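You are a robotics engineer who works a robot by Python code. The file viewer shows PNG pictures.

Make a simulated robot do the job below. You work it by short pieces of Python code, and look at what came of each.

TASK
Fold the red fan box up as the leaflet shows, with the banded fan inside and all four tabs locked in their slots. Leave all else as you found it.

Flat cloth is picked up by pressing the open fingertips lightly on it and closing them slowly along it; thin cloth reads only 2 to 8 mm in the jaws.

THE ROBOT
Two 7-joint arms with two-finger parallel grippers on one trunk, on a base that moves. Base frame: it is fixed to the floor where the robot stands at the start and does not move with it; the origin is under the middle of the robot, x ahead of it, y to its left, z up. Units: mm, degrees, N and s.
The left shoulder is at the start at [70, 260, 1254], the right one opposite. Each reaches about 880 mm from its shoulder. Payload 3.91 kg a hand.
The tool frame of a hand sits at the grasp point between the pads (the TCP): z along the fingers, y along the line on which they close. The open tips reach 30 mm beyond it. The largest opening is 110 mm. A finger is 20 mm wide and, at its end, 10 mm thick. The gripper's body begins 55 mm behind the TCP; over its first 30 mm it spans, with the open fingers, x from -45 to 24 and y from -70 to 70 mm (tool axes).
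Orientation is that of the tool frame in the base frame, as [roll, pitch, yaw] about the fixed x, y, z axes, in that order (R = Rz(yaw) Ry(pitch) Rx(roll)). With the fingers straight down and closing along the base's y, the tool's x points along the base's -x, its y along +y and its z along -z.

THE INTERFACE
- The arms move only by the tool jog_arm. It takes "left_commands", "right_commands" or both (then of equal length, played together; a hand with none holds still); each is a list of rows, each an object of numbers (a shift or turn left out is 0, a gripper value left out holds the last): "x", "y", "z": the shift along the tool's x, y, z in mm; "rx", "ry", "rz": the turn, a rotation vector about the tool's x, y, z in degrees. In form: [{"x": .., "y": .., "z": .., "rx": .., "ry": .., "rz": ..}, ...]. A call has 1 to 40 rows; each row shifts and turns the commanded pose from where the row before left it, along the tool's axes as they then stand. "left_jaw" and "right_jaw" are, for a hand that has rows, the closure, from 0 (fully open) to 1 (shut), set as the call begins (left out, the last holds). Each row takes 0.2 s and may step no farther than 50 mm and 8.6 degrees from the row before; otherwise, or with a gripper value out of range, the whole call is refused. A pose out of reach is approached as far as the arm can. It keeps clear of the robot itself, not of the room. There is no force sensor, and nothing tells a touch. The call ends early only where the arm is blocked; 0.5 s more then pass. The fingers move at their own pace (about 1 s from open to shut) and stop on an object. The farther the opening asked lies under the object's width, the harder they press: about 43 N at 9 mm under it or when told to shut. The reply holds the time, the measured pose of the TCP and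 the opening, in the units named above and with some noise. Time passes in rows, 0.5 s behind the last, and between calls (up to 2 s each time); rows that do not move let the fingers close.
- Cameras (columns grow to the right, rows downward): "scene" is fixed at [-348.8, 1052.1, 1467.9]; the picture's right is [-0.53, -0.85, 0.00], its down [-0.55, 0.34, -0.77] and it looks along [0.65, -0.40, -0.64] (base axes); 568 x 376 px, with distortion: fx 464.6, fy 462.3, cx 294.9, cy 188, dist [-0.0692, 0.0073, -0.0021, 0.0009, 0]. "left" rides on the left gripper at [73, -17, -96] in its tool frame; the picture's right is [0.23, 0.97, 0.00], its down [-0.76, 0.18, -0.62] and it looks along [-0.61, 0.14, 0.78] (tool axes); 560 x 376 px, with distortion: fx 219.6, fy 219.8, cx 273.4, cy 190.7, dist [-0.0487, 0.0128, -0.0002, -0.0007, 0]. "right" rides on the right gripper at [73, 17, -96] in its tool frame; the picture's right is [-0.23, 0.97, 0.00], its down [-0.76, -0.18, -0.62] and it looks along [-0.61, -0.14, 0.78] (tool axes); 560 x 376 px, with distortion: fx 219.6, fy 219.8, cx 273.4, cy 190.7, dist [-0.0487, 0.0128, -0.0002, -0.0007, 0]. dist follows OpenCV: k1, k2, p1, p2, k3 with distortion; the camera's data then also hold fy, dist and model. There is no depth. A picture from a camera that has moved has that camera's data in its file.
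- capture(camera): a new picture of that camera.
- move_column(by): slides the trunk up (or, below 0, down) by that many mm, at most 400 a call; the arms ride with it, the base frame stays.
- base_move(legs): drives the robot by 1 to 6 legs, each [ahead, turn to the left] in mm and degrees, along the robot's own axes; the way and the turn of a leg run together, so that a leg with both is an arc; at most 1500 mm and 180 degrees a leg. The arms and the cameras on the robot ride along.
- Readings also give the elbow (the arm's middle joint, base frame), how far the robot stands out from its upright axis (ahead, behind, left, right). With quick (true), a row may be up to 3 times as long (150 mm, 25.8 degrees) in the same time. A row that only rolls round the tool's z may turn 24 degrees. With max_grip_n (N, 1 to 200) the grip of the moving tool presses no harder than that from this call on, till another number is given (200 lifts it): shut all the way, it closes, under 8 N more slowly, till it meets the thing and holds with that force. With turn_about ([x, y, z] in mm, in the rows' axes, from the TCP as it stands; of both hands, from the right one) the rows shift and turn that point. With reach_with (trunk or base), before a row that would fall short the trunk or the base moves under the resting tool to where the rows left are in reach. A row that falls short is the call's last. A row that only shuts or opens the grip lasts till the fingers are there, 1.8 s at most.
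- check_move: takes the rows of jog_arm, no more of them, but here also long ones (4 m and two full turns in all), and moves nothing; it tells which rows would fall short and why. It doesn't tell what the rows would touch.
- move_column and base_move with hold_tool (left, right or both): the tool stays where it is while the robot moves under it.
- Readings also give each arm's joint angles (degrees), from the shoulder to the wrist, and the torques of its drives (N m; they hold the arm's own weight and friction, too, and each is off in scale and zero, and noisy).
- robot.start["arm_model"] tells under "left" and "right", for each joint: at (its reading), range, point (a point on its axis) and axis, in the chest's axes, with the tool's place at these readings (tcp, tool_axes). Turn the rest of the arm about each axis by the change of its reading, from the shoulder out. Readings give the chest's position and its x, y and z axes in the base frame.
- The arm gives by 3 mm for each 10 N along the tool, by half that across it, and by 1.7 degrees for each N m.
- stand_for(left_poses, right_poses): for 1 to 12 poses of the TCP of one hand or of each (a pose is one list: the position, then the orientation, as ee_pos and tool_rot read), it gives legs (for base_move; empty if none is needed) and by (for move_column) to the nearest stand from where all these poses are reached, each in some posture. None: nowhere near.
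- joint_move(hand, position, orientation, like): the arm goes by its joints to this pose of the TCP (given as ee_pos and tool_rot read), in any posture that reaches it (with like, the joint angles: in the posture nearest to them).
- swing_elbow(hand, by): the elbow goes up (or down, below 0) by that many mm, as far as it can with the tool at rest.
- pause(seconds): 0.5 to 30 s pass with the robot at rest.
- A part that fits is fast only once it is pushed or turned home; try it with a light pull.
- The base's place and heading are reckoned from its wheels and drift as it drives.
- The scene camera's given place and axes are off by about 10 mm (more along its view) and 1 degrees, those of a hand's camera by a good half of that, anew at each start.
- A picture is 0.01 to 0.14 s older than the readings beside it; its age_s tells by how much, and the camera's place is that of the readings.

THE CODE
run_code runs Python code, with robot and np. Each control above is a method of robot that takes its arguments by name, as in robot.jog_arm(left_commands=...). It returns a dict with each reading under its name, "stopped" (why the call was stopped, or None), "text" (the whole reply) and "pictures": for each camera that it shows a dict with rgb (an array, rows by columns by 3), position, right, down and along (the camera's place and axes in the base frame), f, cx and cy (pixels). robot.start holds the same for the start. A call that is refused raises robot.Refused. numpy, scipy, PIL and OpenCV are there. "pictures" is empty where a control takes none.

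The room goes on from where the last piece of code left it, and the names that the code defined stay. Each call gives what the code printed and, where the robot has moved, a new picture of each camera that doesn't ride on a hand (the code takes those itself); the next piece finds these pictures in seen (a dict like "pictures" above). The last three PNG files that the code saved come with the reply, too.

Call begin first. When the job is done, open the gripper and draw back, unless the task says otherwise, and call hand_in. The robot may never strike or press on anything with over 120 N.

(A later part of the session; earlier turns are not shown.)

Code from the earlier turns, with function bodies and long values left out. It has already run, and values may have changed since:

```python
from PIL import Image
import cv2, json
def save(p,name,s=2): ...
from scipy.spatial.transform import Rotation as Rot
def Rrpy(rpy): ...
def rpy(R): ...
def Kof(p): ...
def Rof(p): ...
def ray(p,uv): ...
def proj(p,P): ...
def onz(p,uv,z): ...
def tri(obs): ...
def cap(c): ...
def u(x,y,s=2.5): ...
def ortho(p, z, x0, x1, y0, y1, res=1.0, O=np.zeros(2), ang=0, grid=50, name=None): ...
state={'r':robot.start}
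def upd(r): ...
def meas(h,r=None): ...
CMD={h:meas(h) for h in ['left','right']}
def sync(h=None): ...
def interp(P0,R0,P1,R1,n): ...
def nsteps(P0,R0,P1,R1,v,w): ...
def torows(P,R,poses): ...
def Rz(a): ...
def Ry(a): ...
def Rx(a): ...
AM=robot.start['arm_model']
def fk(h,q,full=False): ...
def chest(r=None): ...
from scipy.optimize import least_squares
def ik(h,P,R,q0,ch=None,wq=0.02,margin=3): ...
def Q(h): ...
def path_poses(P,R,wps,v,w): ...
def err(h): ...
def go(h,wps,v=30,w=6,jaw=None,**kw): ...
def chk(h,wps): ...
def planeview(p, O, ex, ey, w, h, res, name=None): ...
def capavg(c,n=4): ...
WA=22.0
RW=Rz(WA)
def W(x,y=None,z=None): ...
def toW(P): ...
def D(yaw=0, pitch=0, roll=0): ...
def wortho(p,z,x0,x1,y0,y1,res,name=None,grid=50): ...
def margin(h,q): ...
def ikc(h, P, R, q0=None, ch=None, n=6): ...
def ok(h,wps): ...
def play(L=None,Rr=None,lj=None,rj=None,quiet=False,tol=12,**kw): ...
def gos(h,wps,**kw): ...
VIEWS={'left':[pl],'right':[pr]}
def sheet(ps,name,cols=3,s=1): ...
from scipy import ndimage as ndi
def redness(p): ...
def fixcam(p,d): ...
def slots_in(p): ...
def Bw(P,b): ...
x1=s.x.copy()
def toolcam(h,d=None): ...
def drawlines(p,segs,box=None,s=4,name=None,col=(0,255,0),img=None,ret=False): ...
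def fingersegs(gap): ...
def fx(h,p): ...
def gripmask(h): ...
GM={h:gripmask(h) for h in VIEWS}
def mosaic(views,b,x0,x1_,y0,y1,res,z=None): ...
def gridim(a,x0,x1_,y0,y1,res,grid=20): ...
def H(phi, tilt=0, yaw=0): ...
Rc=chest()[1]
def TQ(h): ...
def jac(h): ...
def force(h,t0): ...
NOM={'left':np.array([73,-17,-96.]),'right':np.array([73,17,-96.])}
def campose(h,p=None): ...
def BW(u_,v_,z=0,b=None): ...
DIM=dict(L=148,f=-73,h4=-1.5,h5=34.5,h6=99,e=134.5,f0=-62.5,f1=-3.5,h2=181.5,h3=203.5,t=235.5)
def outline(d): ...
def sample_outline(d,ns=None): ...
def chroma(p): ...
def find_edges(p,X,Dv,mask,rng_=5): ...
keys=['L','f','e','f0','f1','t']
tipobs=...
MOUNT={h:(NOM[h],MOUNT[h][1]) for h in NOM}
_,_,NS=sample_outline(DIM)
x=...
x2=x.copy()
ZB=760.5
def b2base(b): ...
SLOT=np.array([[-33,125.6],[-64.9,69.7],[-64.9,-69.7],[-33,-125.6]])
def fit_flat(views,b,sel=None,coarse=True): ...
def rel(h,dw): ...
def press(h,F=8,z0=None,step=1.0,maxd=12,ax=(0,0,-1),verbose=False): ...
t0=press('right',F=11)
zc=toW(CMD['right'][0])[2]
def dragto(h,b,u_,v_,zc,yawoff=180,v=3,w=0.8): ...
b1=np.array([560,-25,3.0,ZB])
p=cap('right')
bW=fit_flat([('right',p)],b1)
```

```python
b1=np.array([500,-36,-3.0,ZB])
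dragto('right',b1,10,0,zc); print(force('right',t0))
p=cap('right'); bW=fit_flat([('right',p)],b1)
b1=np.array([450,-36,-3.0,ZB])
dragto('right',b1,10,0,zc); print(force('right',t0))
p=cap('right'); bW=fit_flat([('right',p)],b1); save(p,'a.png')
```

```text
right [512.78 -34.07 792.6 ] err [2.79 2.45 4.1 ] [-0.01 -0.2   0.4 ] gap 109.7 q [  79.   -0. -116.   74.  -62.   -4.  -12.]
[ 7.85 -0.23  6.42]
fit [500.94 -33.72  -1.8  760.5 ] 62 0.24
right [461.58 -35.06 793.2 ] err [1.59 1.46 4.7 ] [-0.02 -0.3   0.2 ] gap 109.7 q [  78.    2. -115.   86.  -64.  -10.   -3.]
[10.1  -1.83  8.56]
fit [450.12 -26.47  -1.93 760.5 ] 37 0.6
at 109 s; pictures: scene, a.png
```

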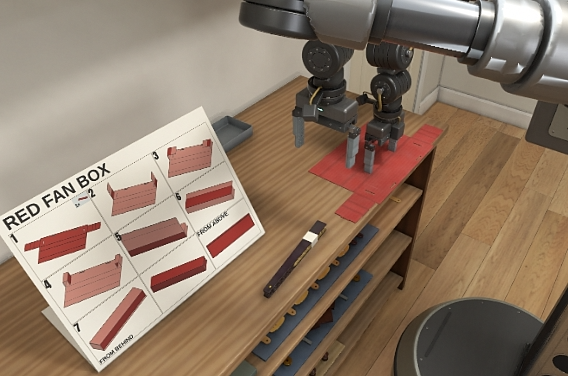

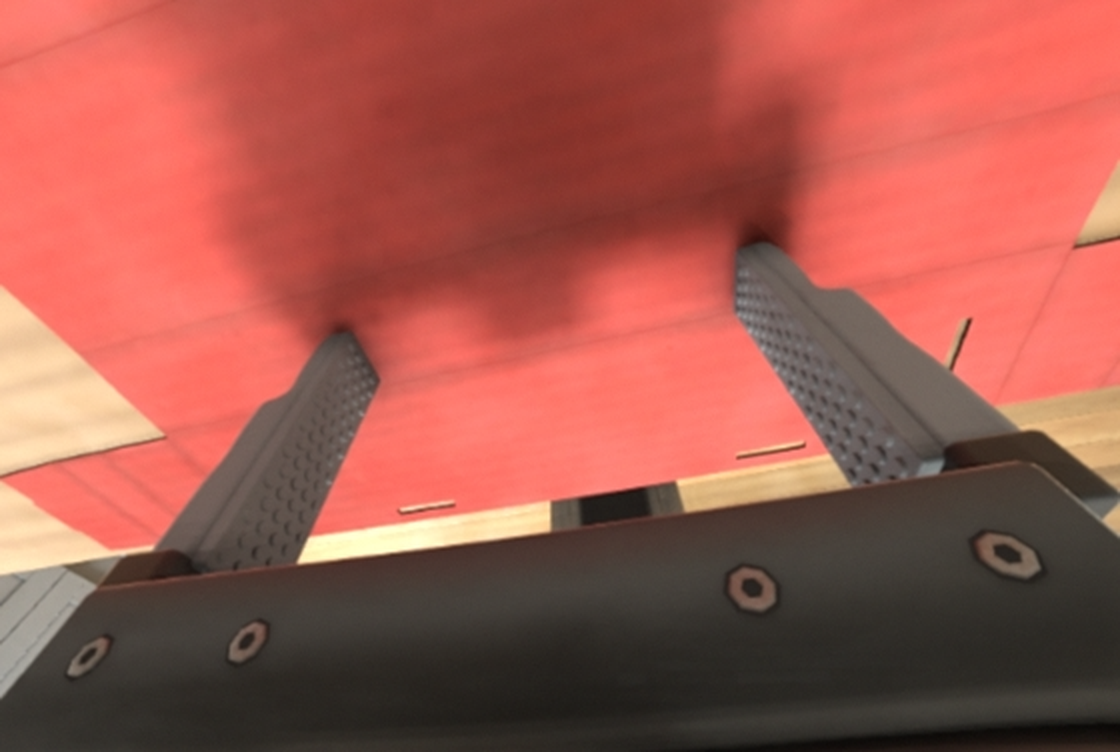

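```python
b1=np.array([424,-36,-2.5,ZB])
dragto('right',b1,10,0,zc)
go('right',[(rel('right',[0,0,8]),None)],v=2)
go('right',[(W(450,-36,930),None)],v=25)
p=cap('right'); bW=fit_flat([('right',p)],[424,-34,-1.5,ZB]); save(p,'a.png')
wortho(fx('right',p),760,300,600,-330,300,0.5,'b.png',grid=20)
```

```text
right [435.88 -34.6  792.8 ] err [1.89 1.83 4.3 ] [-0.02 -0.4  -0.1 ] gap 109.7 q [  78.    2. -114.   91.  -65.  -13.    2.]
right [434.88 -36.79 795.1 ] err [ 0.89 -0.35 -1.4 ] [-0.01 -0.3   0.3 ] gap 109.7 q [  78.    3. -114.   92.  -66.  -13.    2.]
right [449.87 -36.8  927.  ] err [-0.13 -0.8  -3.  ] [-0.01 -0.3   0.3 ] gap 109.7 q [  95.    4. -110.  103.  -70.   -0.   11.]
fit [424.3  -35.58  -1.37 760.5 ] 102 0.48
at 115 s; pictures: scene, a.png, b.png
```

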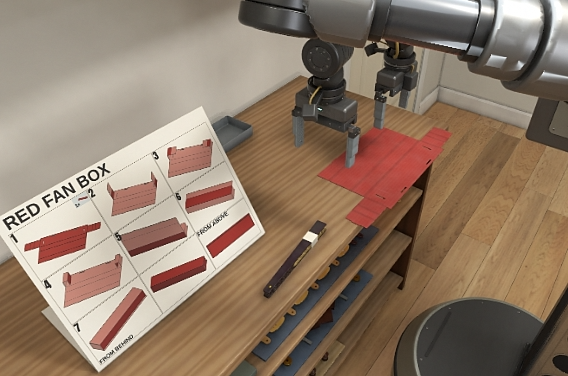

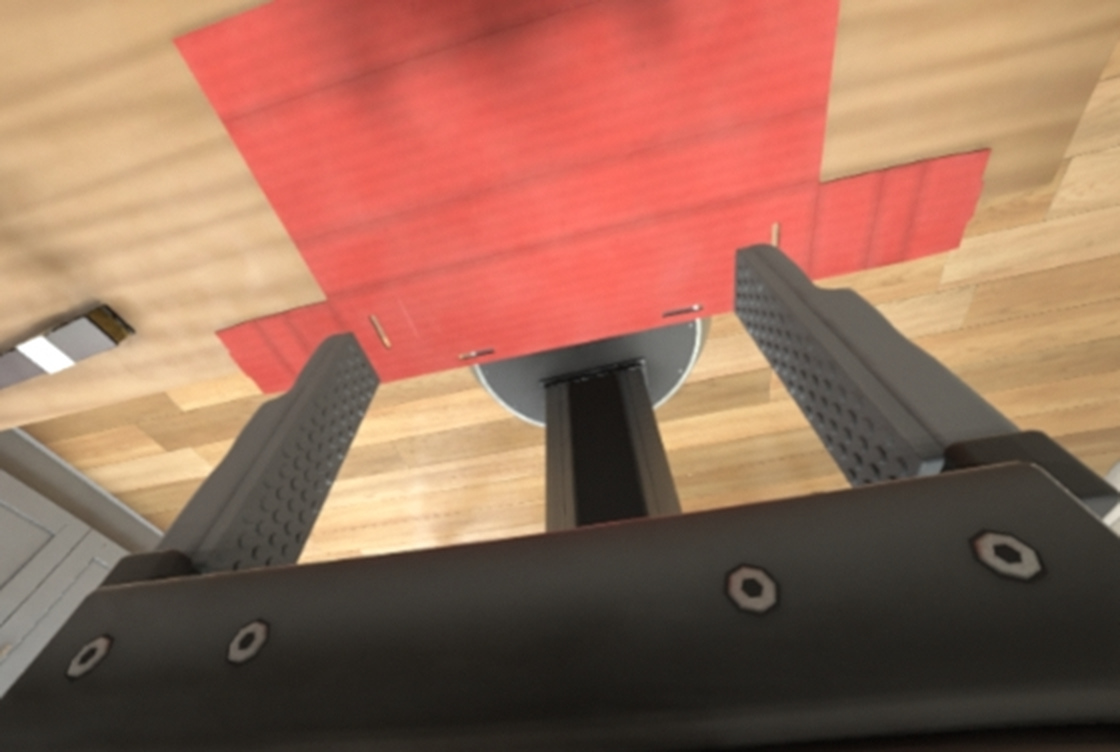

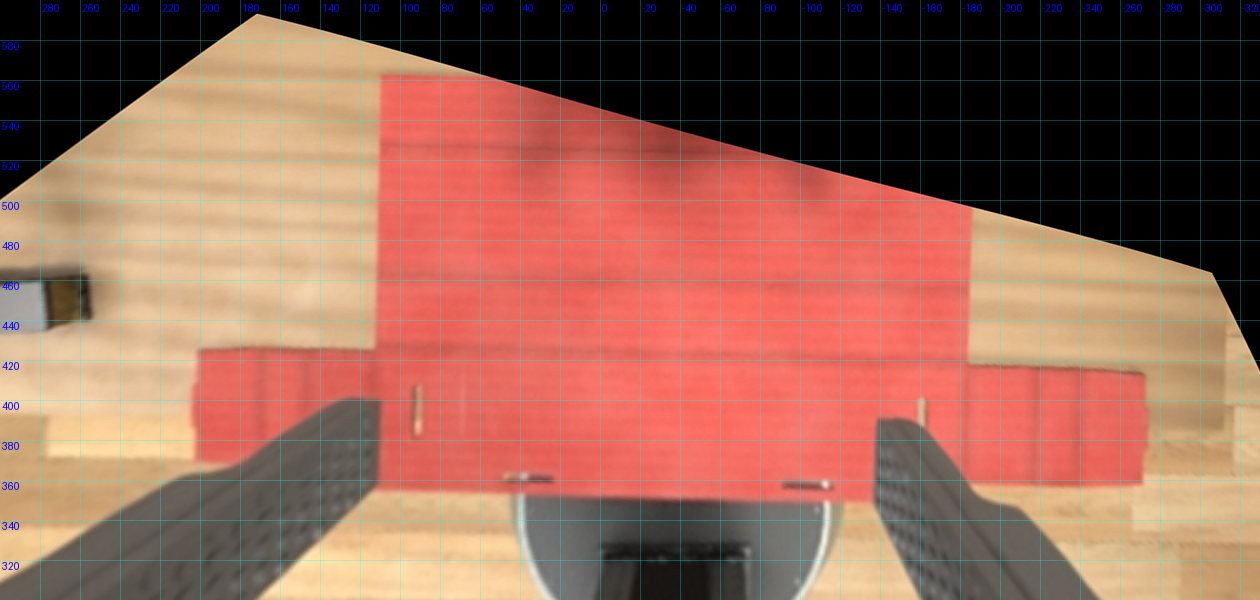

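```python
def ik6(h,P,R,ch,q0):
    # roll-free: centre joints 1..6, joint 7 unbounded
    rg=np.array(AM[h]['range']).copy(); rg[6]=[-720,720]
    c,Rc=ch; Pl=Rc.T@(P-c); Rl=Rc.T@R; mid=rg.mean(1); half=(rg[:,1]-rg[:,0])/2
    def f(q):
        p,r=fk(h,q); return np.r_[p-Pl,np.degrees(Rot.from_matrix(Rl.T@r).as_rotvec())*4,3*((q-mid)/half)**3]
    s=least_squares(f,np.array(q0,float),bounds=(rg[:,0],rg[:,1]),max_nfev=50)
    return s.x,np.linalg.norm(f(s.x)[:6])
for back in (130,170,210):
  for cz in (1150,1220,1290):
    ch=(W(-back,0,cz),Rc); s=''
    for h,y,z in (('left',140,762),('left',75,800),('right',-210,762),('right',-145,800)):
        q,e1=ik6(h,W(352,y,z),H(90),ch,[19,10,-70,67,61,-8,-148]); s+=' %s %d m%d'%(q.round(0).astype(int),e1,margin(h,q)[:6].min())
    print(back,cz,s)
    s=''
    for h,y,yaw in (('left',-80,-90),('right',10,90)):
        q,e1=ik6(h,W(440,y,792),D(yaw),ch,[80,0,-115,70,-60,0,70]); s+=' %s %d m%d'%(q.round(0).astype(int),e1,margin(h,q)[:6].min())
    print('    hold',s)
```

```text
130 1150  [  -6   10  -45  105   46   -4 -180] 0 m33 [  -3    2  -51  107   51   -7 -190] 0 m25 [  -9   19  -39  109   42   -6 -173] 0 m35 [  -6   11  -44  113   46  -10 -185] 0 m31
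    hold  [  89  -23 -121   41  -67   22   69] 1 m0 [  91   -9 -118   61  -65   14   73] 0 m13
130 1220  [  -5    9  -45   89   46    6 -171] 0 m31 [  -3    2  -50   92   50    2 -179] 0 m25 [  -8   16  -39   93   42    5 -166] 0 m39 [  -6   10  -44   99   45    0 -176] 0 m33
    hold  [  80  -23 -123   36  -62   17   66] 10 m0 [  80  -11 -115   49  -66    7   64] 0 m11
130 1290  [  -3    4  -43   70   46   17 -161] 0 m27 [  -2   -1  -49   75   50   12 -169] 0 m22 [  -5   11  -39   74   42   17 -158] 0 m34 [  -5    8  -44   82   46   11 -166] 0 m30
    hold  [ 48 -23 -27  25 -26 -75 -31] 0 m0 [  71  -17 -119   30  -62   10   54] 0 m5
170 1150  [   0   10  -45  100   45   -7 -177] 0 m33 [   3    2  -50  101   51  -10 -186] 0 m25 [  -3   18  -39  104   41   -8 -171] 0 m40 [   0   11  -44  108   46  -12 -182] 0 m33
    hold  [  91  -23 -133   40  -56   31   74] 18 m0 [  90  -15 -124   43  -65   23   64] 0 m8
170 1220  [   1    8  -46   84   45    4 -168] 0 m31 [   2    2  -50   87   50    0 -176] 0 m24 [  -2   16  -40   88   41    3 -163] 0 m38 [  -1   10  -45   94   45   -2 -173] 0 m33
    hold  [  83  -23 -136   36  -50   27   73] 27 m0 [  81  -20 -134   32  -58   28   63] 0 m3
170 1290  [   3    3  -44   64   46   16 -158] 0 m26 [   4   -1  -49   69   50   10 -165] 0 m21 [   1   11  -40   69   42   16 -155] 0 m33 [   1    7  -44   76   45    9 -163] 0 m29
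    hold  [ 52 -23 -25  20 -20 -71 -39] 20 m0 [  71  -23 -147   20  -48   34   67] 9 m0
210 1150  [   6   10  -46   94   45   -8 -173] 0 m32 [   9    3  -50   95   50  -12 -182] 0 m25 [   3   18  -40   98   40   -9 -167] 0 m40 [   6   11  -44  102   45  -14 -178] 0 m33
    hold  [  92  -23 -144   38  -42   39   81] 35 m0 [  87  -23 -147   26  -54   46   67] 2 m0
210 1220  [   6    7  -47   78   45    2 -164] 0 m30 [   8    2  -51   81   50   -2 -171] 0 m24 [   4   15  -41   82   40    2 -160] 0 m37 [   5   10  -45   88   45   -4 -169] 0 m32
    hold  [  83  -23 -147   34  -38   35   81] 45 m0 [  79  -23 -147   21  -50   40   66] 14 m0
210 1290  [   9    1  -44   56   45   16 -155] 0 m24 [  10   -3  -50   61   50    9 -161] 0 m20 [   6    9  -41   62   41   15 -152] 0 m32 [   7    6  -45   70   45    8 -160] 0 m29
    hold  [  74  -23 -147   27  -36   30   76] 59 m0 [  71  -22 -147   18  -44   34   66] 32 m0
at 115 s; pictures: none, as the robot has not moved
```

```python
r=upd(robot.base_move(legs=[[0,12.5],[-154,0],[0,-13.9]])); print(r['text'])
sync()
print(toW([*r['robot x, y, heading'][:2],0]),toW(CMD['left'][0]),toW(CMD['right'][0]))
```

```text
time_s: 117.9
left_ee_pos: [140.8, 502.7, 962.9]
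left_tool_rot: [179.8, 0.0, 110.2]
left_finger_gap: 110.1
left_joint angles: [102.7, 31.4, -116.4, 115.1, -67.8, 1.5, 81.2]
left_joint torques: [21.39, -0.83, 7.53, -0.13, -0.01, 0.08, -0.09]
left_elbow: [5.5, 671.3, 1317.5]
right_ee_pos: [215.3, 246.9, 927.7]
right_tool_rot: [-179.7, 0.0, 17.6]
right_finger_gap: 109.7
right_joint angles: [94.4, 4.3, -110.1, 103.0, -69.5, -0.1, 11.0]
right_joint torques: [24.26, -0.77, 4.53, -0.47, 0.11, 0.17, 0.0]
right_elbow: [289.6, 39.2, 1278.1]
trunk travel left (down, up): [-767.0, 173.0]
robot x, y, heading: [-222.4, 122.8, 20.6]
stands out: [549.0, 284.0, 511.0, 329.0]
chest position: [-219.5, 125.1, 1256.0]
chest axes: [[0.9359, 0.3523, 0.0002], [-0.3523, 0.9359, -0.0008], [-0.0005, 0.0007, 1.0]]
[-155.86  -34.2     0.  ] [323.2  181.98 962.9 ] [296.45 -83.11 927.7 ]
at 118 s; pictures: scene
```

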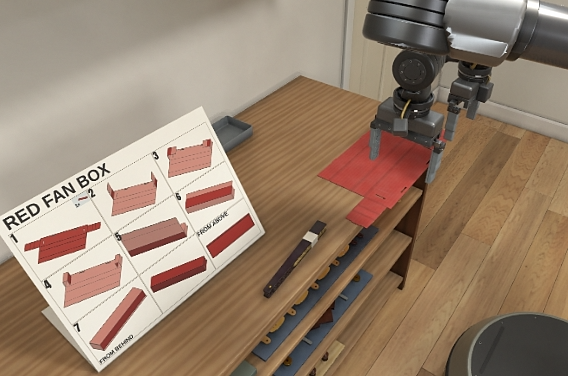

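```python
gos('left',[(W(410,120,900),D(-90))])
gos('right',[(W(410,-190,900),D(90))],w=8)
vl=cap('left'); vr=cap('right')
fit_flat([('left',vl)],bW); fit_flat([('right',vr)],bW)
bW=fit_flat([('left',vl),('right',vr)],bW)
sheet([vl,vr],'a.png',2)
gos('left',[(W(260,230,960),D(-90))])
gos('right',[(W(260,-300,960),D(90))])
ql,e1=ik6('left',W(230,230,880),H(-20),chest(),[0,10,-45,90,45,0,-80]); print(ql,e1)
qr,e1=ik6('right',W(230,-300,880),H(200),chest(),[0,10,-45,90,45,0,-80]); print(qr,e1)
```

```text
left [408.57 118.58 899.  ] err [-1.43 -1.42 -1.  ] [ 0.2  0.2 -0.1] gap 110.1 q [  93.   17. -117.   86.  -64.    5.   70.]
right [ 409.16 -189.36  901.3 ] err [-0.84  0.64  1.3 ] [-0.2  0.1 -0.1] gap 109.7 q [  88.   14. -109.   80.  -71.    2.   64.]
fit [421.37 -31.72  -1.46 760.5 ] 75 0.22
fit [421.88 -34.4   -1.25 760.5 ] 93 0.34
fit [421.83 -33.01  -1.27 760.5 ] 159 0.69
left [259.91 229.01 960.3 ] err [-0.09 -0.99  0.3 ] [0.1 0.  0.1] gap 110.1 q [ 103.   41. -117.  129.  -70.   -4.   87.]
right [ 259.23 -300.17  958.8 ] err [-0.77 -0.17 -1.2 ] [-0.2  0.1 -0. ] gap 109.7 q [ 102.   38. -114.  127.  -71.   -3.   85.]
[-25.87  28.42 -36.87 121.3   46.26   0.91 -62.35] 0.017918068248387823
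[-22.98  28.93 -38.85 120.52  45.1   -0.36 -62.08] 0.01620748648909643
at 127 s; pictures: scene, a.png
```

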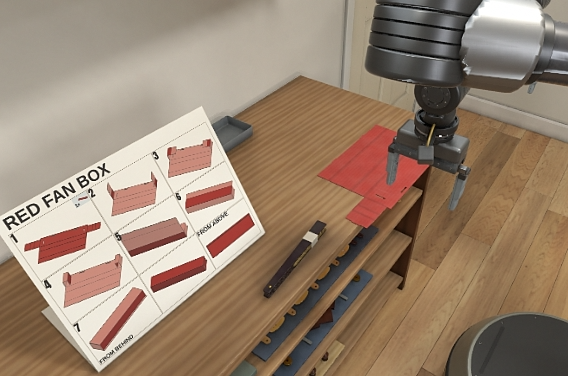

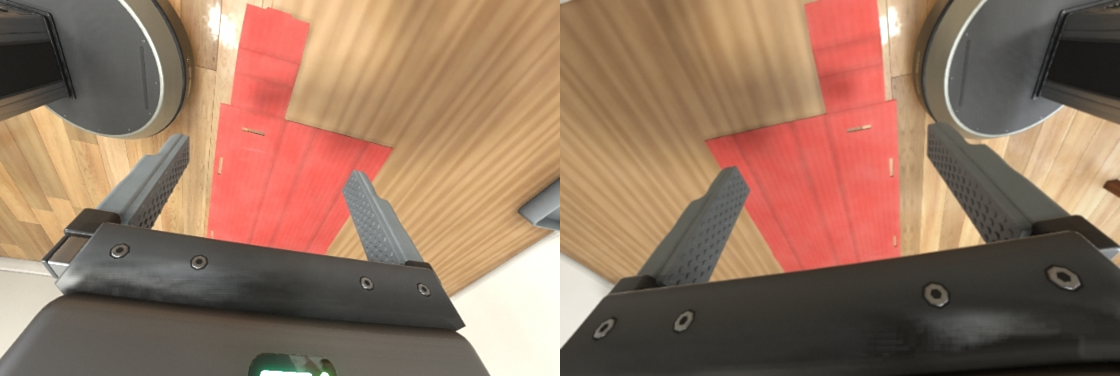

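```python
def jm(h,P,R,like):
    r=upd(robot.joint_move(hand=h,position=[float(v) for v in P],orientation=[float(v) for v in rpy(R)],like=[float(v) for v in like]))
    print(r['text'].split('time_s')[0],r['stopped'])
    CMD[h]=(np.array(P,float),R)
    print(h,toW(meas(h)[0]),err(h),Q(h))
    if np.linalg.norm(err(h)[0])>5: sync(h)
jm('left',W(230,230,880),H(-20),ql)
jm('right',W(230,-300,880),H(200),qr)
sheet([cap('left'),cap('right')],'a.png',2)
```

```text
None
left [229.78 229.43 881.4 ] (array([ 0.01, -0.61,  1.4 ]), array([ 0., -0.,  0.])) [-26.   28.3 -36.2 121.7  45.7   0.6 -62.5]
 None
right [ 230.45 -300.94  880.6 ] (array([ 0.77, -0.7 ,  0.6 ]), array([ 0.04, -0.09,  0.17])) [-22.9  28.7 -38.4 120.5  44.5  -0.6 -62.1]
at 137 s; pictures: scene, a.png
```

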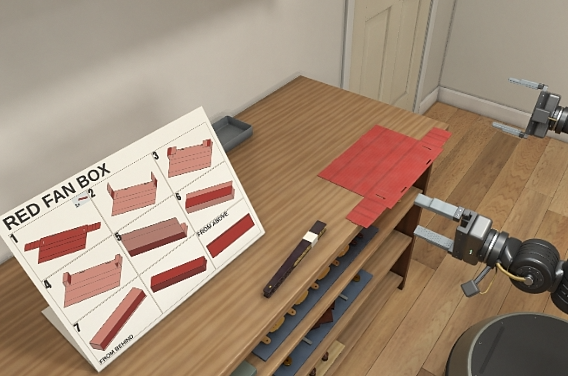

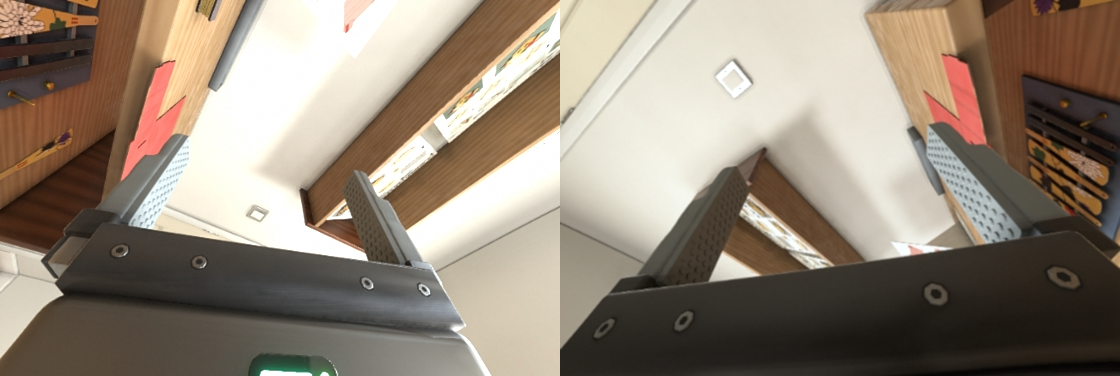

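```python
def csync(h):
    P,R=campose(h); P2,R2=meas(h)
    e=(P-CMD[h][0])@RW; er=np.degrees(Rot.from_matrix(R@CMD[h][1].T).as_rotvec())@RW
    CMD[h]=(P,R); return e,er
def exact(h,P,R,n=2,v=20,w=6,jaw=None,**kw):
    if not go(h,[(P,R)],v=v,w=w,jaw=jaw,quiet=True,**kw): return False
    for i in range(n):
        Pm,Rm=campose(h)
        if np.linalg.norm(Pm-P)<0.6 and np.degrees(np.linalg.norm(Rot.from_matrix(Rm@R.T).as_rotvec()))<0.25: break
        csync(h); go(h,[(P,R)],v=2,w=1,quiet=True)
    Pm,Rm=campose(h)
    print(h,'at',toB(Pm),'err',(Pm-P)@RW,np.degrees(Rot.from_matrix(Rm@R.T).as_rotvec())@RW,'gap',state['r'][h+'_finger_gap'],'q',Q(h).round(0)); return True
def toB(P,b=None):
    b=bW if b is None else b
    return (toW(P)-np.array([b[0],b[1],b[3]]))@Rz(b[2])
def HB(phi,tilt=0,yaw=0): return H(phi,tilt,bW[2]+yaw)
def J(gap): return float(np.clip(1-gap/110.,0,1))
# box model: angles dict -> line segments in base frame
def chain(sg,a1,a2,a3):
    p=[np.array([148.,0])]; th=0
    for l,a in ((33.5,a1),(22,a2),(33,a3)):
        th+=a; p.append(p[-1]+l*np.array([np.cos(np.radians(th)),np.sin(np.radians(th))]))
    p.append(p[-1]+1.8*np.array([np.cos(np.radians(th)),np.sin(np.radians(th))]))
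    return [np.array([sg*q[0],q[1]]) for q in p]
def lchain(a4,a5,a6):
    p=[np.array([-1.5,0])]; th=0
    for l,a in ((36,a4),(64.5,a5),(36,a6)):
        th+=a; p.append(p[-1]+l*np.array([np.cos(np.radians(th)),np.sin(np.radians(th))]))
    p.append(p[-1]+1.8*np.array([np.cos(np.radians(th)),np.sin(np.radians(th))]))
    return p
ANG={1:[0,0,0],-1:[0,0,0],0:[0,0,0]}
def boxsegs(ang=None,b=None,parts='blre'):
    ang=ang or ANG; S=[]
    def poly(pts,close=True):
        for i in range(len(pts)-(0 if close else 1)): S.append((pts[i],pts[(i+1)%len(pts)]))
    if 'b' in parts:
        poly([(-73,-148,0),(-73,148,0),(-1.5,148,0),(-1.5,-148,0)])
        for sg in (1,-1):
            poly([(-46,sg*123.5,0),(-46,sg*128,0),(-20,sg*128,0),(-20,sg*123.5,0)])
            poly([(-67.2,sg*57,0),(-67.2,sg*83,0),(-62.7,sg*83,0),(-62.7,sg*57,0)])
    for sg,nm in ((1,'l'),(-1,'r')):
        if nm not in parts: continue
        c=chain(sg,*ang[sg]); us=[(-62.7,-3.3),(-62.7,-3.3),(-62.7,-3.3),(-60.7,-5.3)]
        for i in range(3): poly([(us[i][0],*c[i]),(us[i+1][0],*c[i+1]),(us[i+1][1],*c[i+1]),(us[i][1],*c[i])])
        poly([(-44,*c[3]),(-44,*c[4]),(-22,*c[4]),(-22,*c[3])],False)
    if 'e' in parts:
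        c=lchain(*ang[0])
        for i in range(3): poly([(c[i][0],-148,c[i][1]),(c[i+1][0],-148,c[i+1][1]),(c[i+1][0],148,c[i+1][1]),(c[i][0],148,c[i][1])])
        for sg in (1,-1): poly([(c[3][0],sg*59,c[3][1]),(c[4][0],sg*59,c[4][1]),(c[4][0],sg*81,c[4][1]),(c[3][0],sg*81,c[3][1])],False)
    return [(BW(*a,b=b),BW(*c,b=b)) for a,c in S]
def upright(im,p):
    # rotate a picture so that world up is up
    a=np.degrees(np.arctan2(p['right'][2],-p['down'][2])) if abs(p['along'][2])<0.93 else 0
    return im.rotate(a,expand=True,resample=Image.BICUBIC)
def vcam(p,target,fov_mm=200,size=(900,700),upv=None):
    # virtual pinhole camera at the same place, looking at target
    al=np.array(target,float)-p['position']; dist=np.linalg.norm(al); al/=dist
    upv=np.array([0,0,1.]) if upv is None else upv
    if abs(al@upv)>0.97: upv=RW[:,0]
    rt=np.cross(al,upv); rt/=np.linalg.norm(rt); dn=np.cross(al,rt); f=size[0]*dist/fov_mm
    q=dict(position=p['position'],right=rt,down=dn,along=al,f=f,fy=f,cx=(size[0]-1)/2,cy=(size[1]-1)/2,dist=np.zeros(5))
    X,Y=np.meshgrid(np.arange(size[0]),np.arange(size[1]))
    dirs=al+((X.ravel()-q['cx'])/f)[:,None]*rt+((Y.ravel()-q['cy'])/f)[:,None]*dn
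    cc=dirs@Rof(p).T
    uv=proj(p,p['position']+dirs*100); uv[np.hypot(cc[:,0],cc[:,1])>1.9*cc[:,2]]=-10; uv=np.nan_to_num(uv,nan=-10).astype(np.float32)
    q['rgb']=cv2.remap(p['rgb'],uv[:,0].reshape(X.shape),uv[:,1].reshape(X.shape),cv2.INTER_CUBIC)
    return q
def look(h,tB,fov=200,size=(800,600),segs=True,p=None,ang=None,parts='blre'):
    p=p or cap(h); pc=fx(h,p) if h!='scene' else p
    q=vcam(pc,BW(*tB),fov,size)
    im=drawlines(q,boxsegs(ang,parts=parts) if segs else [],s=1); im.q=q
    return im
def tile(ims,name,cols=2):
    w=max(i.width for i in ims); h_=max(i.height for i in ims); rows=(len(ims)+cols-1)//cols
    im=Image.new('RGB',(w*min(cols,len(ims)),h_*rows))
    for i,p in enumerate(ims): im.paste(p,(w*(i%cols),h_*(i//cols)))
    im.save(name)
wr=[(BW(-130,-35,1),HB(180))]
if ok('right',wr): exact('right',*wr[0],jaw=J(24),v=25)
wl=[(BW(-130,169,-20),HB(-90))]
if ok('left',wl): exact('left',*wl[0],jaw=1,v=25,max_grip_n=20)
tile([look('right',(-70,-60,0),260),look('left',(-70,170,0),260)],'a.png')
```

```text
right at [-129.71  -35.11    1.5 ] err [ 0.28 -0.12  0.5 ] [ 0.09  0.13 -0.34] gap 23.4 q [ -6.  -8. -48.  72.  51.  18. -84.]
left at [-129.31  169.71  -20.51] err [ 0.71  0.69 -0.51] [ 0.02  0.01 -0.21] gap 14.3 q [-14.   6. -29.  83.  31.  20.  10.]
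at 147 s; pictures: scene, a.png
```

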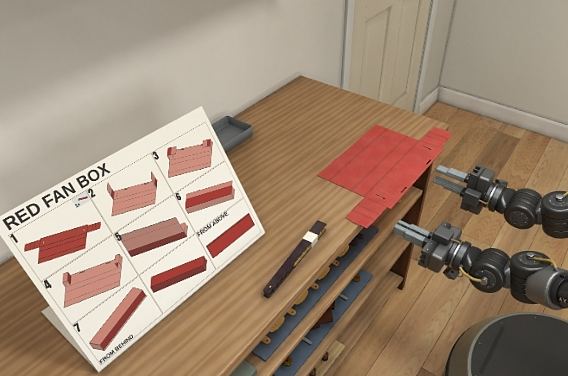

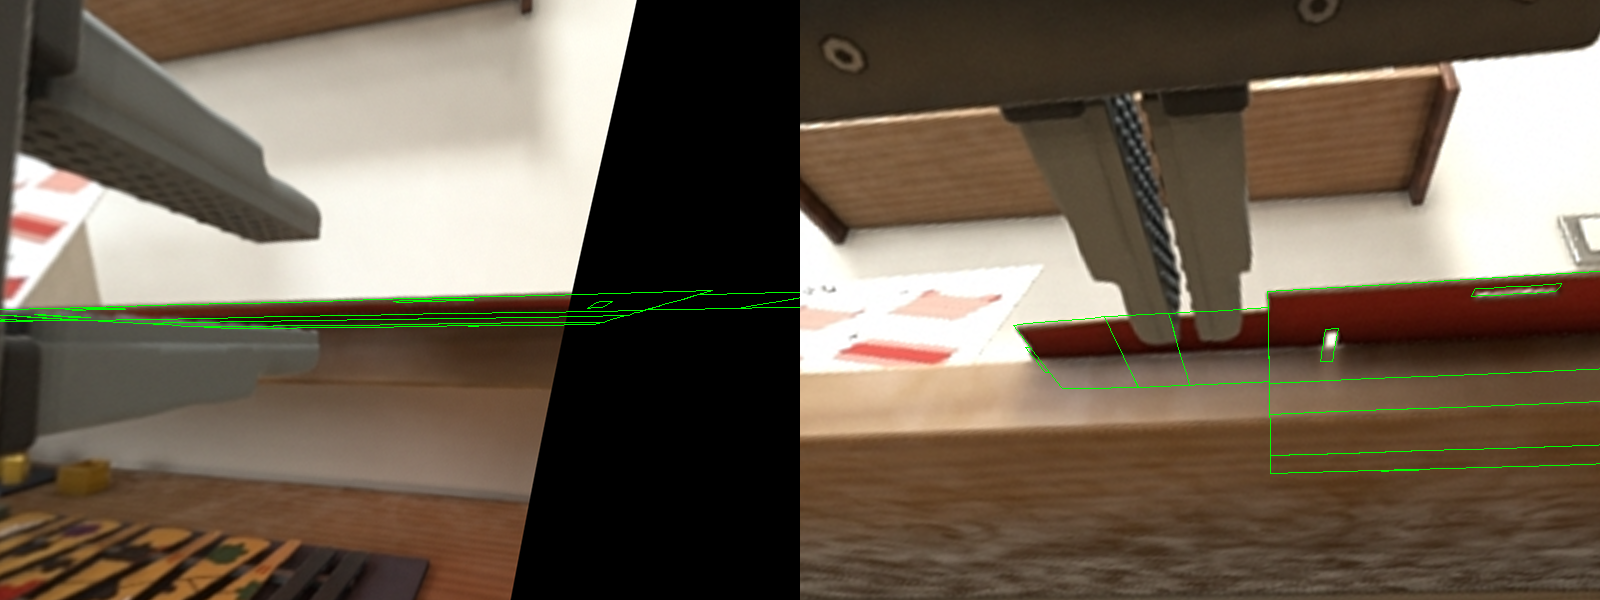

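```python
exact('right',BW(-78,-35,0.6),HB(180),v=8)
t0r=TQ('right')
go('right',[CMD['right']],jaw=1,max_grip_n=25)
upd(robot.pause(seconds=1.0)); print(state['r']['right_finger_gap'],state['r']['left_finger_gap'],force('right',t0r))
exact('left',BW(-75,169,-15),HB(-90),v=8)
tile([look('right',(-70,-60,0),260),look('left',(-70,170,0),260)],'a.png')
```

```text
right at [-78.19 -34.77   0.02] err [-0.18  0.24 -0.58] [0.03 0.13 0.24] gap 23.4 q [  4.  -7. -55.  63.  57.  12. -74.]
right [344.22 -67.13 762.6 ] err [ 1.14 -0.86  1.5 ] [ 0.    0.1  -0.33] gap 1.3 q [  4.  -7. -55.  63.  57.  12. -74.]
1.3 0.0 [ 0.16 -0.18  0.07]
left at [-75.65 169.21 -15.56] err [-0.64  0.23 -0.56] [ 0.04  0.04 -0.11] gap 0.0 q [ -7.   4. -28.  79.  29.  17.  10.]
at 156 s; pictures: scene, a.png
```

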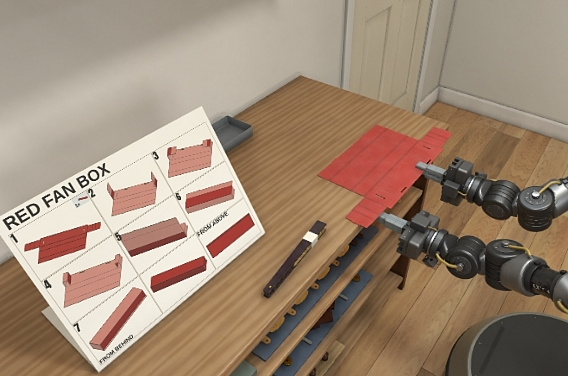

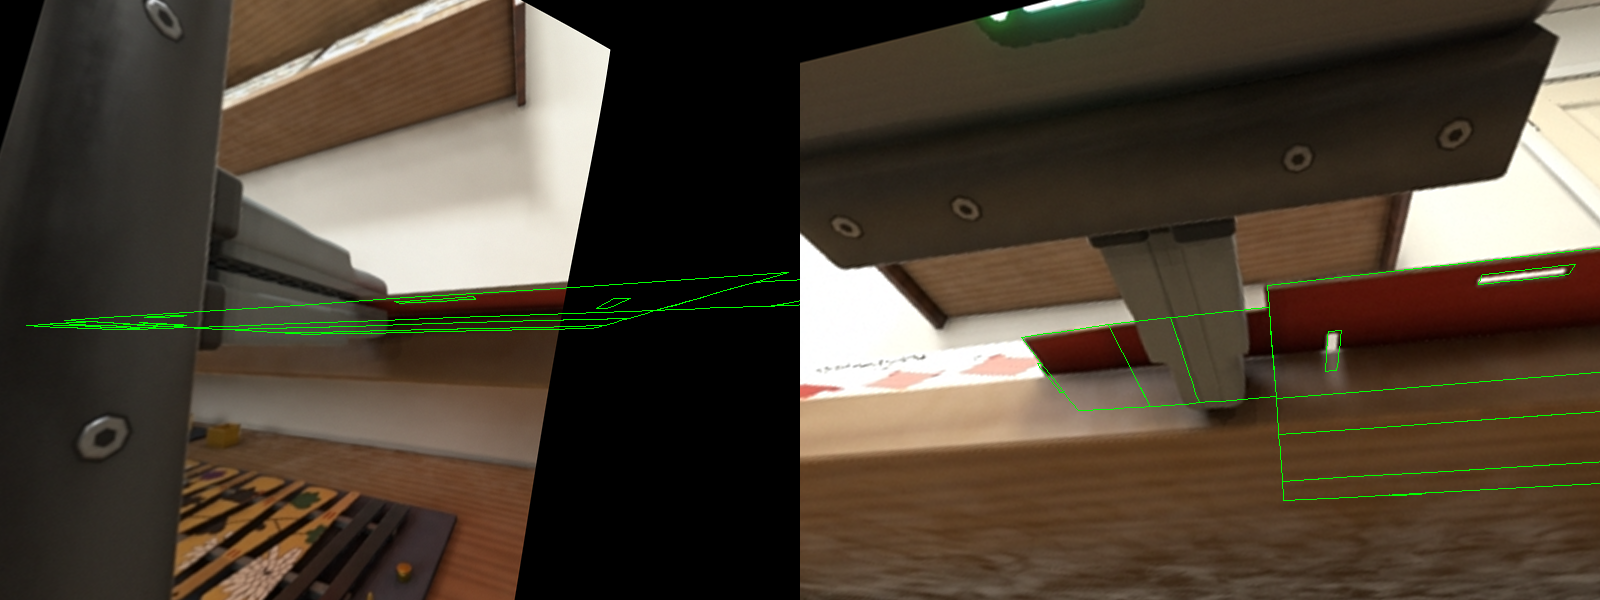

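```python
def dn(sg,th):
    t=np.radians(th); return np.array([sg*np.cos(t),np.sin(t)]),np.array([-sg*np.sin(t),np.cos(t)])
def PH(sg,phi): return HB(phi if sg>0 else 180-phi)
def pusher(sg,th,s=21,off=10.8,u_=-75):
    d,n=dn(sg,th); q=np.array([sg*148.,0])+s*d-off*n
    return BW(u_,q[0],q[1]),PH(sg,th-90)
def arc(a,b,step): return np.linspace(a,b,max(1,int(np.ceil(abs(b-a)/step)))+1)[1:]
t0l=TQ('left')
go('left',[pusher(1,0)],v=2,quiet=True)
play(L=[pusher(1,t) for t in arc(0,50,3)])
print(force('left',t0l),force('right',t0r))
ANG[1]=[50,0,0]
tile([look('left',(-60,170,20),220),look('scene',(-30,100,20),400)],'a.png')
```

```text
left [351.2  138.09 768.1 ] err [ 0.6  -0.29 -1.54] [-0.2   0.    0.37] gap 0.0 q [ -4.  10. -40.  83.  41.  10. -35.]
[-0.59  0.97 -0.78] [ 0.77 -2.6   0.89]
at 161 s; pictures: scene, a.png
```

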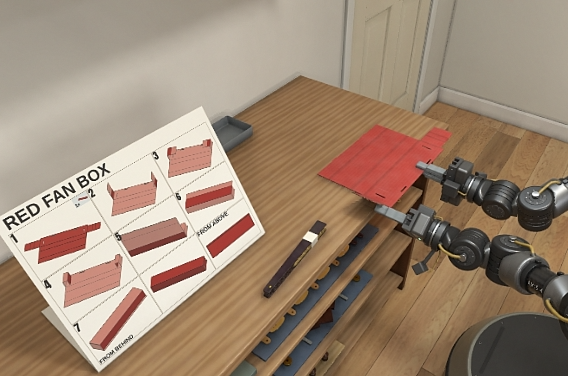

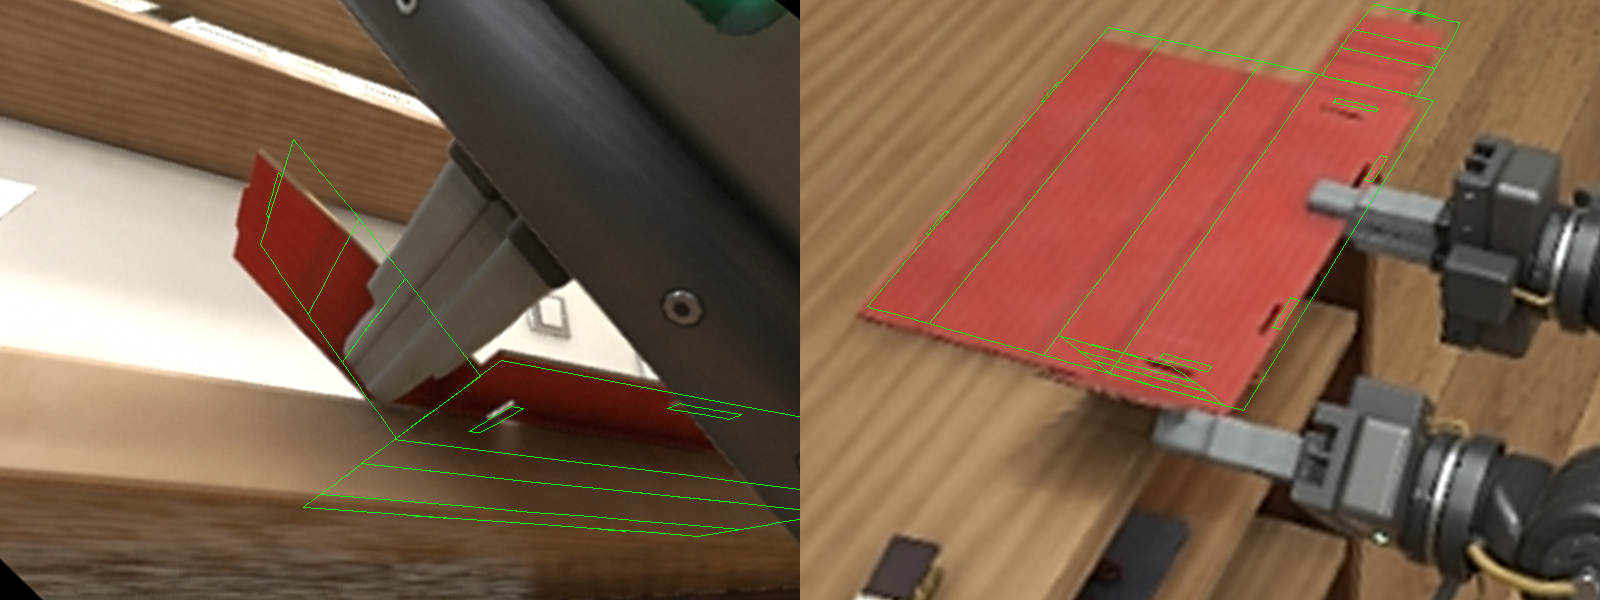

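```python
play(L=[pusher(1,t) for t in arc(50,105,3)])
print(force('left',t0l),force('right',t0r))
ANG[1]=[105,0,0]
i1=look('left',(-60,150,35),220)
play(L=[pusher(1,t) for t in arc(105,50,4)])
exact('left',BW(-110,175,40),HB(40),v=10)
ANG[1]=[75,0,0]
pv=cap('left')
tile([i1,look('left',(-60,150,35),220,p=pv)],'a.png')
```

```text
left [350.57 120.23 782.2 ] err [ 0.33 -1.38 -1.38] [-0.61 -0.28  0.39] gap 0.0 q [  0.  14. -53.  84.  53.   3. -86.]
[-3.16  0.85 -0.35] [ 0.1  -2.89  0.45]
left [349.82 136.28 767.6 ] err [-0.78 -2.11 -2.04] [-0.5  -0.22  0.36] gap 0.0 q [ -4.  10. -40.  83.  42.  10. -34.]
left at [-108.99  174.52   41.09] err [ 1.   -0.5   1.09] [ 0.33 -0.23  0.33] gap 0.0 q [  -2.   20.  -56.   93.   58.    1. -113.]
at 173 s; pictures: scene, a.png
```

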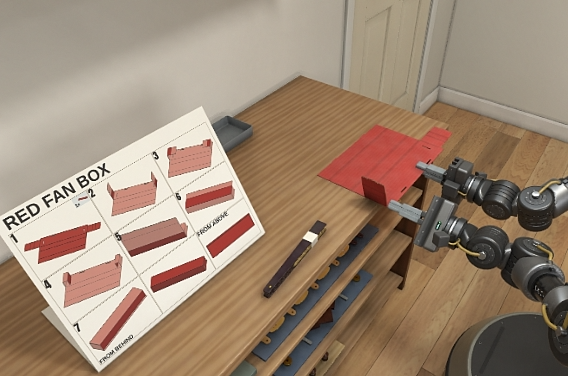

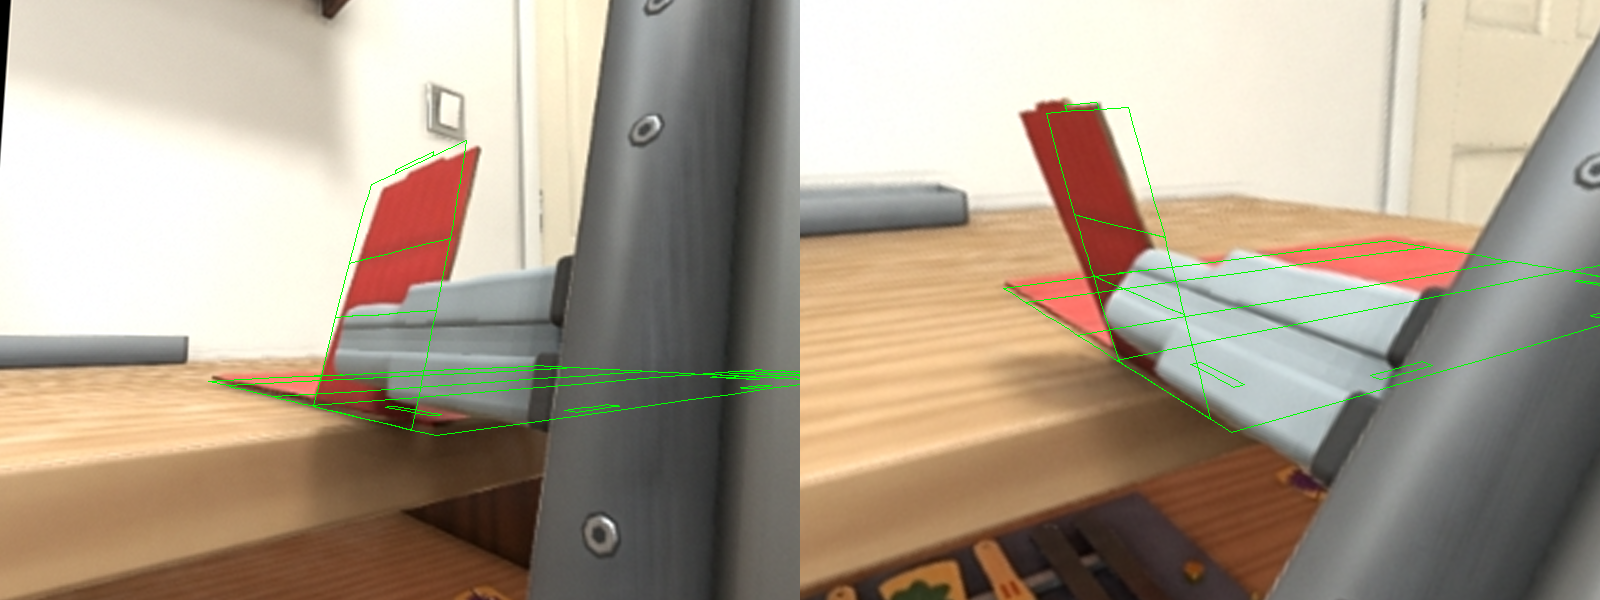

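```python
go('left',[pusher(1,55,s=22,u_=-110),pusher(1,55,s=22)],v=8,quiet=True)
play(L=[pusher(1,t,s=23) for t in arc(55,127,3)])
ANG[1]=[127,0,0]
i1=look('left',(-60,140,35),220)
upd(robot.pause(seconds=1))
play(L=[pusher(1,t,s=23) for t in arc(127,70,4)])
go('left',[pusher(1,70,s=23,u_=-125)],v=10,quiet=True)
exact('left',BW(-125,148,0),HB(75),v=10)
ANG[1]=[90,0,0]
pv=cap('left')
tile([i1,look('left',(-60,150,35),220,p=pv)],'a.png')
```

```text
left [351.  112.5 784.4] err [ 0.99  1.1  -0.97] [0.4  0.15 0.39] gap 0.0 q [   3.   14.  -58.   84.   57.    0. -108.]
left [351.06 135.34 777.1 ] err [ 0.54  0.72 -1.32] [ 0.5  -0.01  0.17] gap 0.0 q [ -2.  13. -46.  84.  47.   6. -53.]
left at [-124.49  147.32    0.52] err [ 0.5  -0.69  0.52] [ 0.07 -0.23 -0.11] gap 0.0 q [  -0.   16.  -64.   82.   64.    4. -142.]
at 193 s; pictures: scene, a.png
```

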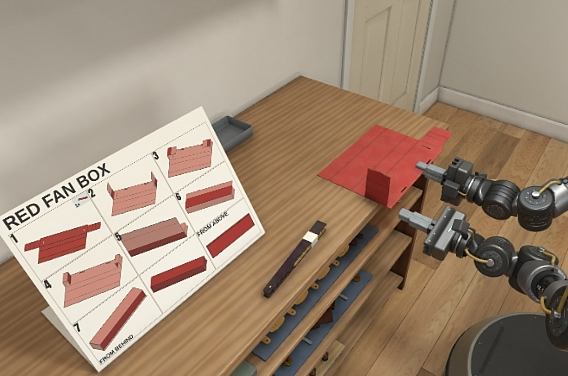

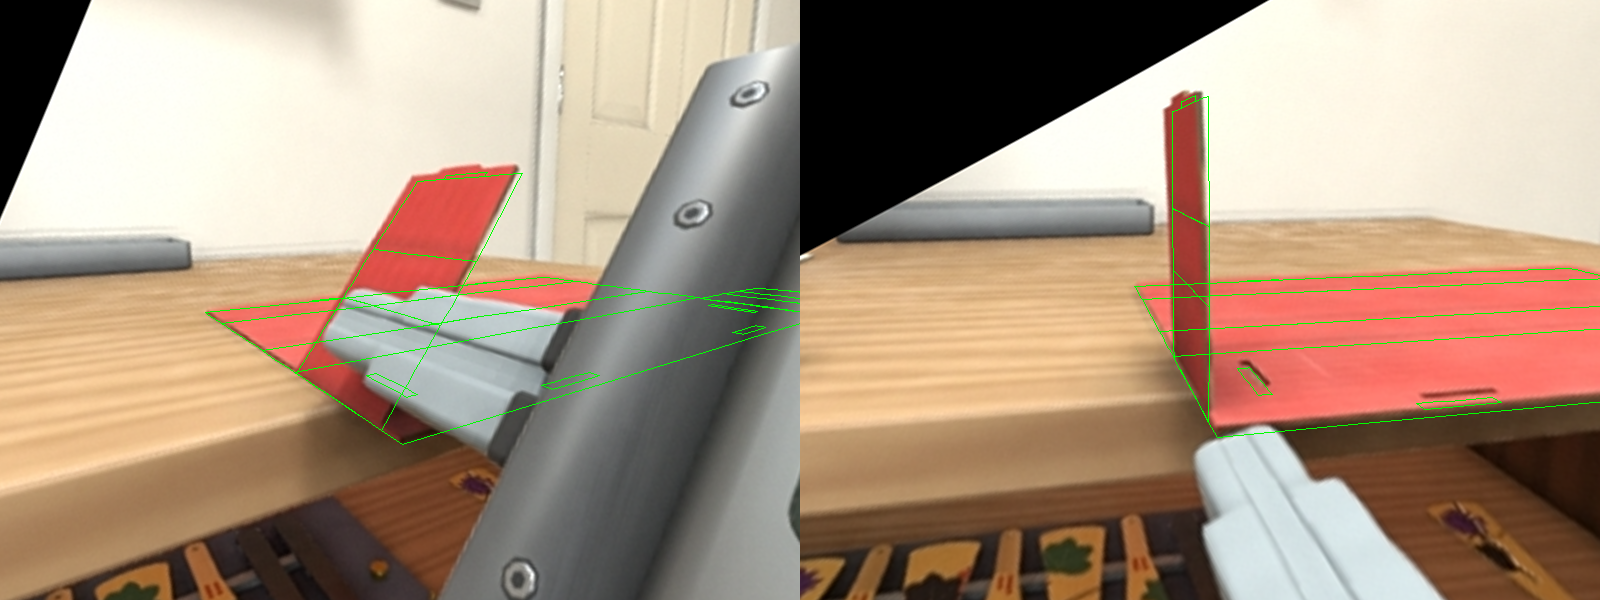

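```python
HN={1:'left',-1:'right'}
def release_hold(sg):
    h=HN[sg]
    go(h,[CMD[h]],jaw=J(24),quiet=True)
    go(h,[(BW(-130,sg*35,0.6),None)],v=10,quiet=True)
def take_hold(sg,v0=35):
    h=HN[sg]
    exact(h,BW(-130,sg*v0,0.3),PH(sg,0),jaw=J(24),v=25,n=1)
    exact(h,BW(-78,sg*v0,0.3),PH(sg,0),v=8)
    go(h,[CMD[h]],jaw=1,max_grip_n=25,quiet=True); upd(robot.pause(seconds=0.8))
    print('hold gap',state['r'][h+'_finger_gap'])
release_hold(-1)
go('right',[(BW(-130,-150,-5),PH(-1,0))],v=25,quiet=True)
exact('right',BW(-130,-150,0),PH(-1,75),jaw=1,v=25)
pr=cap('right')
take_hold(1)
tile([look('right',(-60,-150,0),220,p=pr),look('right',(-60,-150,0),220)],'a.png')
```

```text
right at [-130.98 -150.07    0.63] err [-0.98 -0.04  0.63] [ 0.08 -0.12 -0.1 ] gap 0.1 q [   2.   13.  -69.   80.   68.    2. -142.]
left at [-130.84   34.75    0.25] err [-0.85 -0.23 -0.05] [-0.14  0.14  0.26] gap 24.3 q [ -5.  -2. -52.  74.  55.  14. -80.]
left at [-79.66  35.26  -0.37] err [-1.65  0.3  -0.67] [-0.14 -0.03 -0.17] gap 24.3 q [  1.  -4. -50.  69.  51.  13. -77.]
hold gap 1.1
at 209 s; pictures: scene, a.png
```

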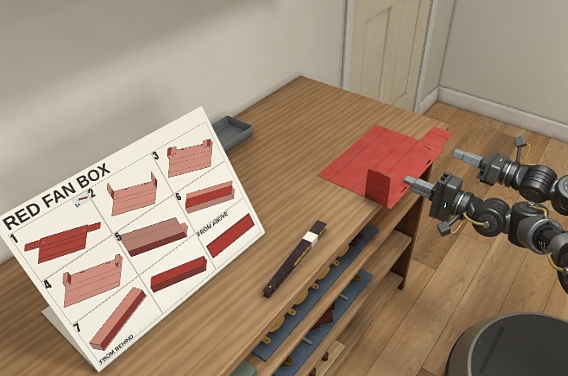

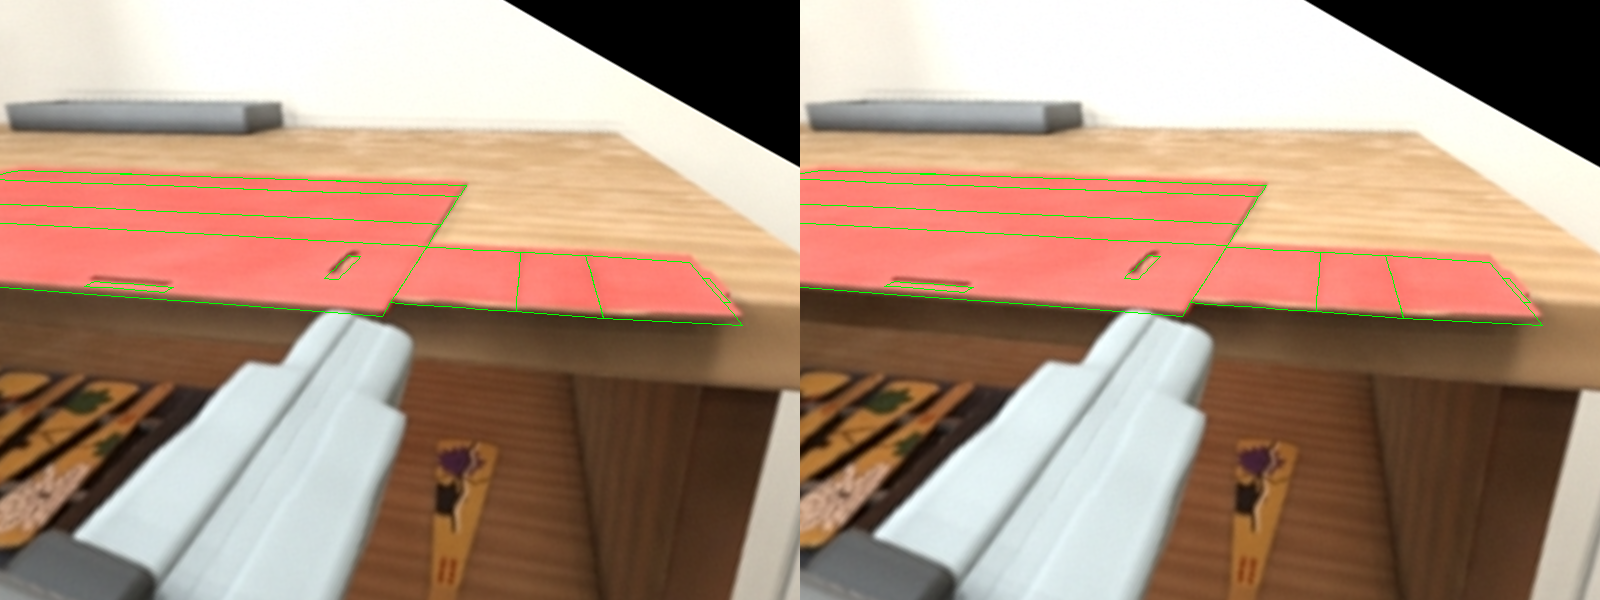

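```python
def pl_(sg,poses,**kw):
    return play(L=poses,**kw) if sg>0 else play(Rr=poses,**kw)
go('right',[(BW(-130,-170,-10),PH(-1,-10)),(BW(-130,-170,-16),PH(-1,-90))],v=20,w=8,quiet=True)
exact('right',BW(-75,-170,-15),PH(-1,-90),v=8)
i0=look('right',(-70,-170,0),220)
go('right',[pusher(-1,0,s=22)],v=2,quiet=True)
pl_(-1,[pusher(-1,t,s=22.5) for t in arc(0,128,3)])
ANG[-1]=[128,0,0]
i1=look('right',(-60,-140,35),220)
upd(robot.pause(seconds=1))
pl_(-1,[pusher(-1,t,s=23) for t in arc(128,70,4)])
go('right',[pusher(-1,70,s=23,u_=-125)],v=10,quiet=True)
exact('right',BW(-125,-148,0),PH(-1,75),v=10)
ANG[-1]=[90,0,0]
tile([i0,i1,look('right',(-60,-150,35),220)],'a.png')
```

```text
right at [ -75.33 -171.68  -14.51] err [-0.36 -1.67  0.49] [-0.31  0.25  0.43] gap 0.1 q [ -5.   5. -36.  77.  37.  15.  12.]
right [ 343.12 -173.68  783.  ] err [-0.57  0.29 -1.88] [-0.4   0.09  0.21] gap 0.1 q [   6.   12.  -63.   80.   61.   -1. -108.]
right [ 342.9  -195.06  778.4 ] err [-0.28  2.26 -0.02] [0.   0.09 0.1 ] gap 0.1 q [  0.  11. -51.  82.  51.   5. -53.]
right at [-123.52 -148.38   -0.68] err [ 1.47 -0.41 -0.68] [ 0.11 -0.28 -0.39] gap 0.1 q [   3.   13.  -69.   78.   69.    2. -141.]
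at 239 s; pictures: scene, a.png
```

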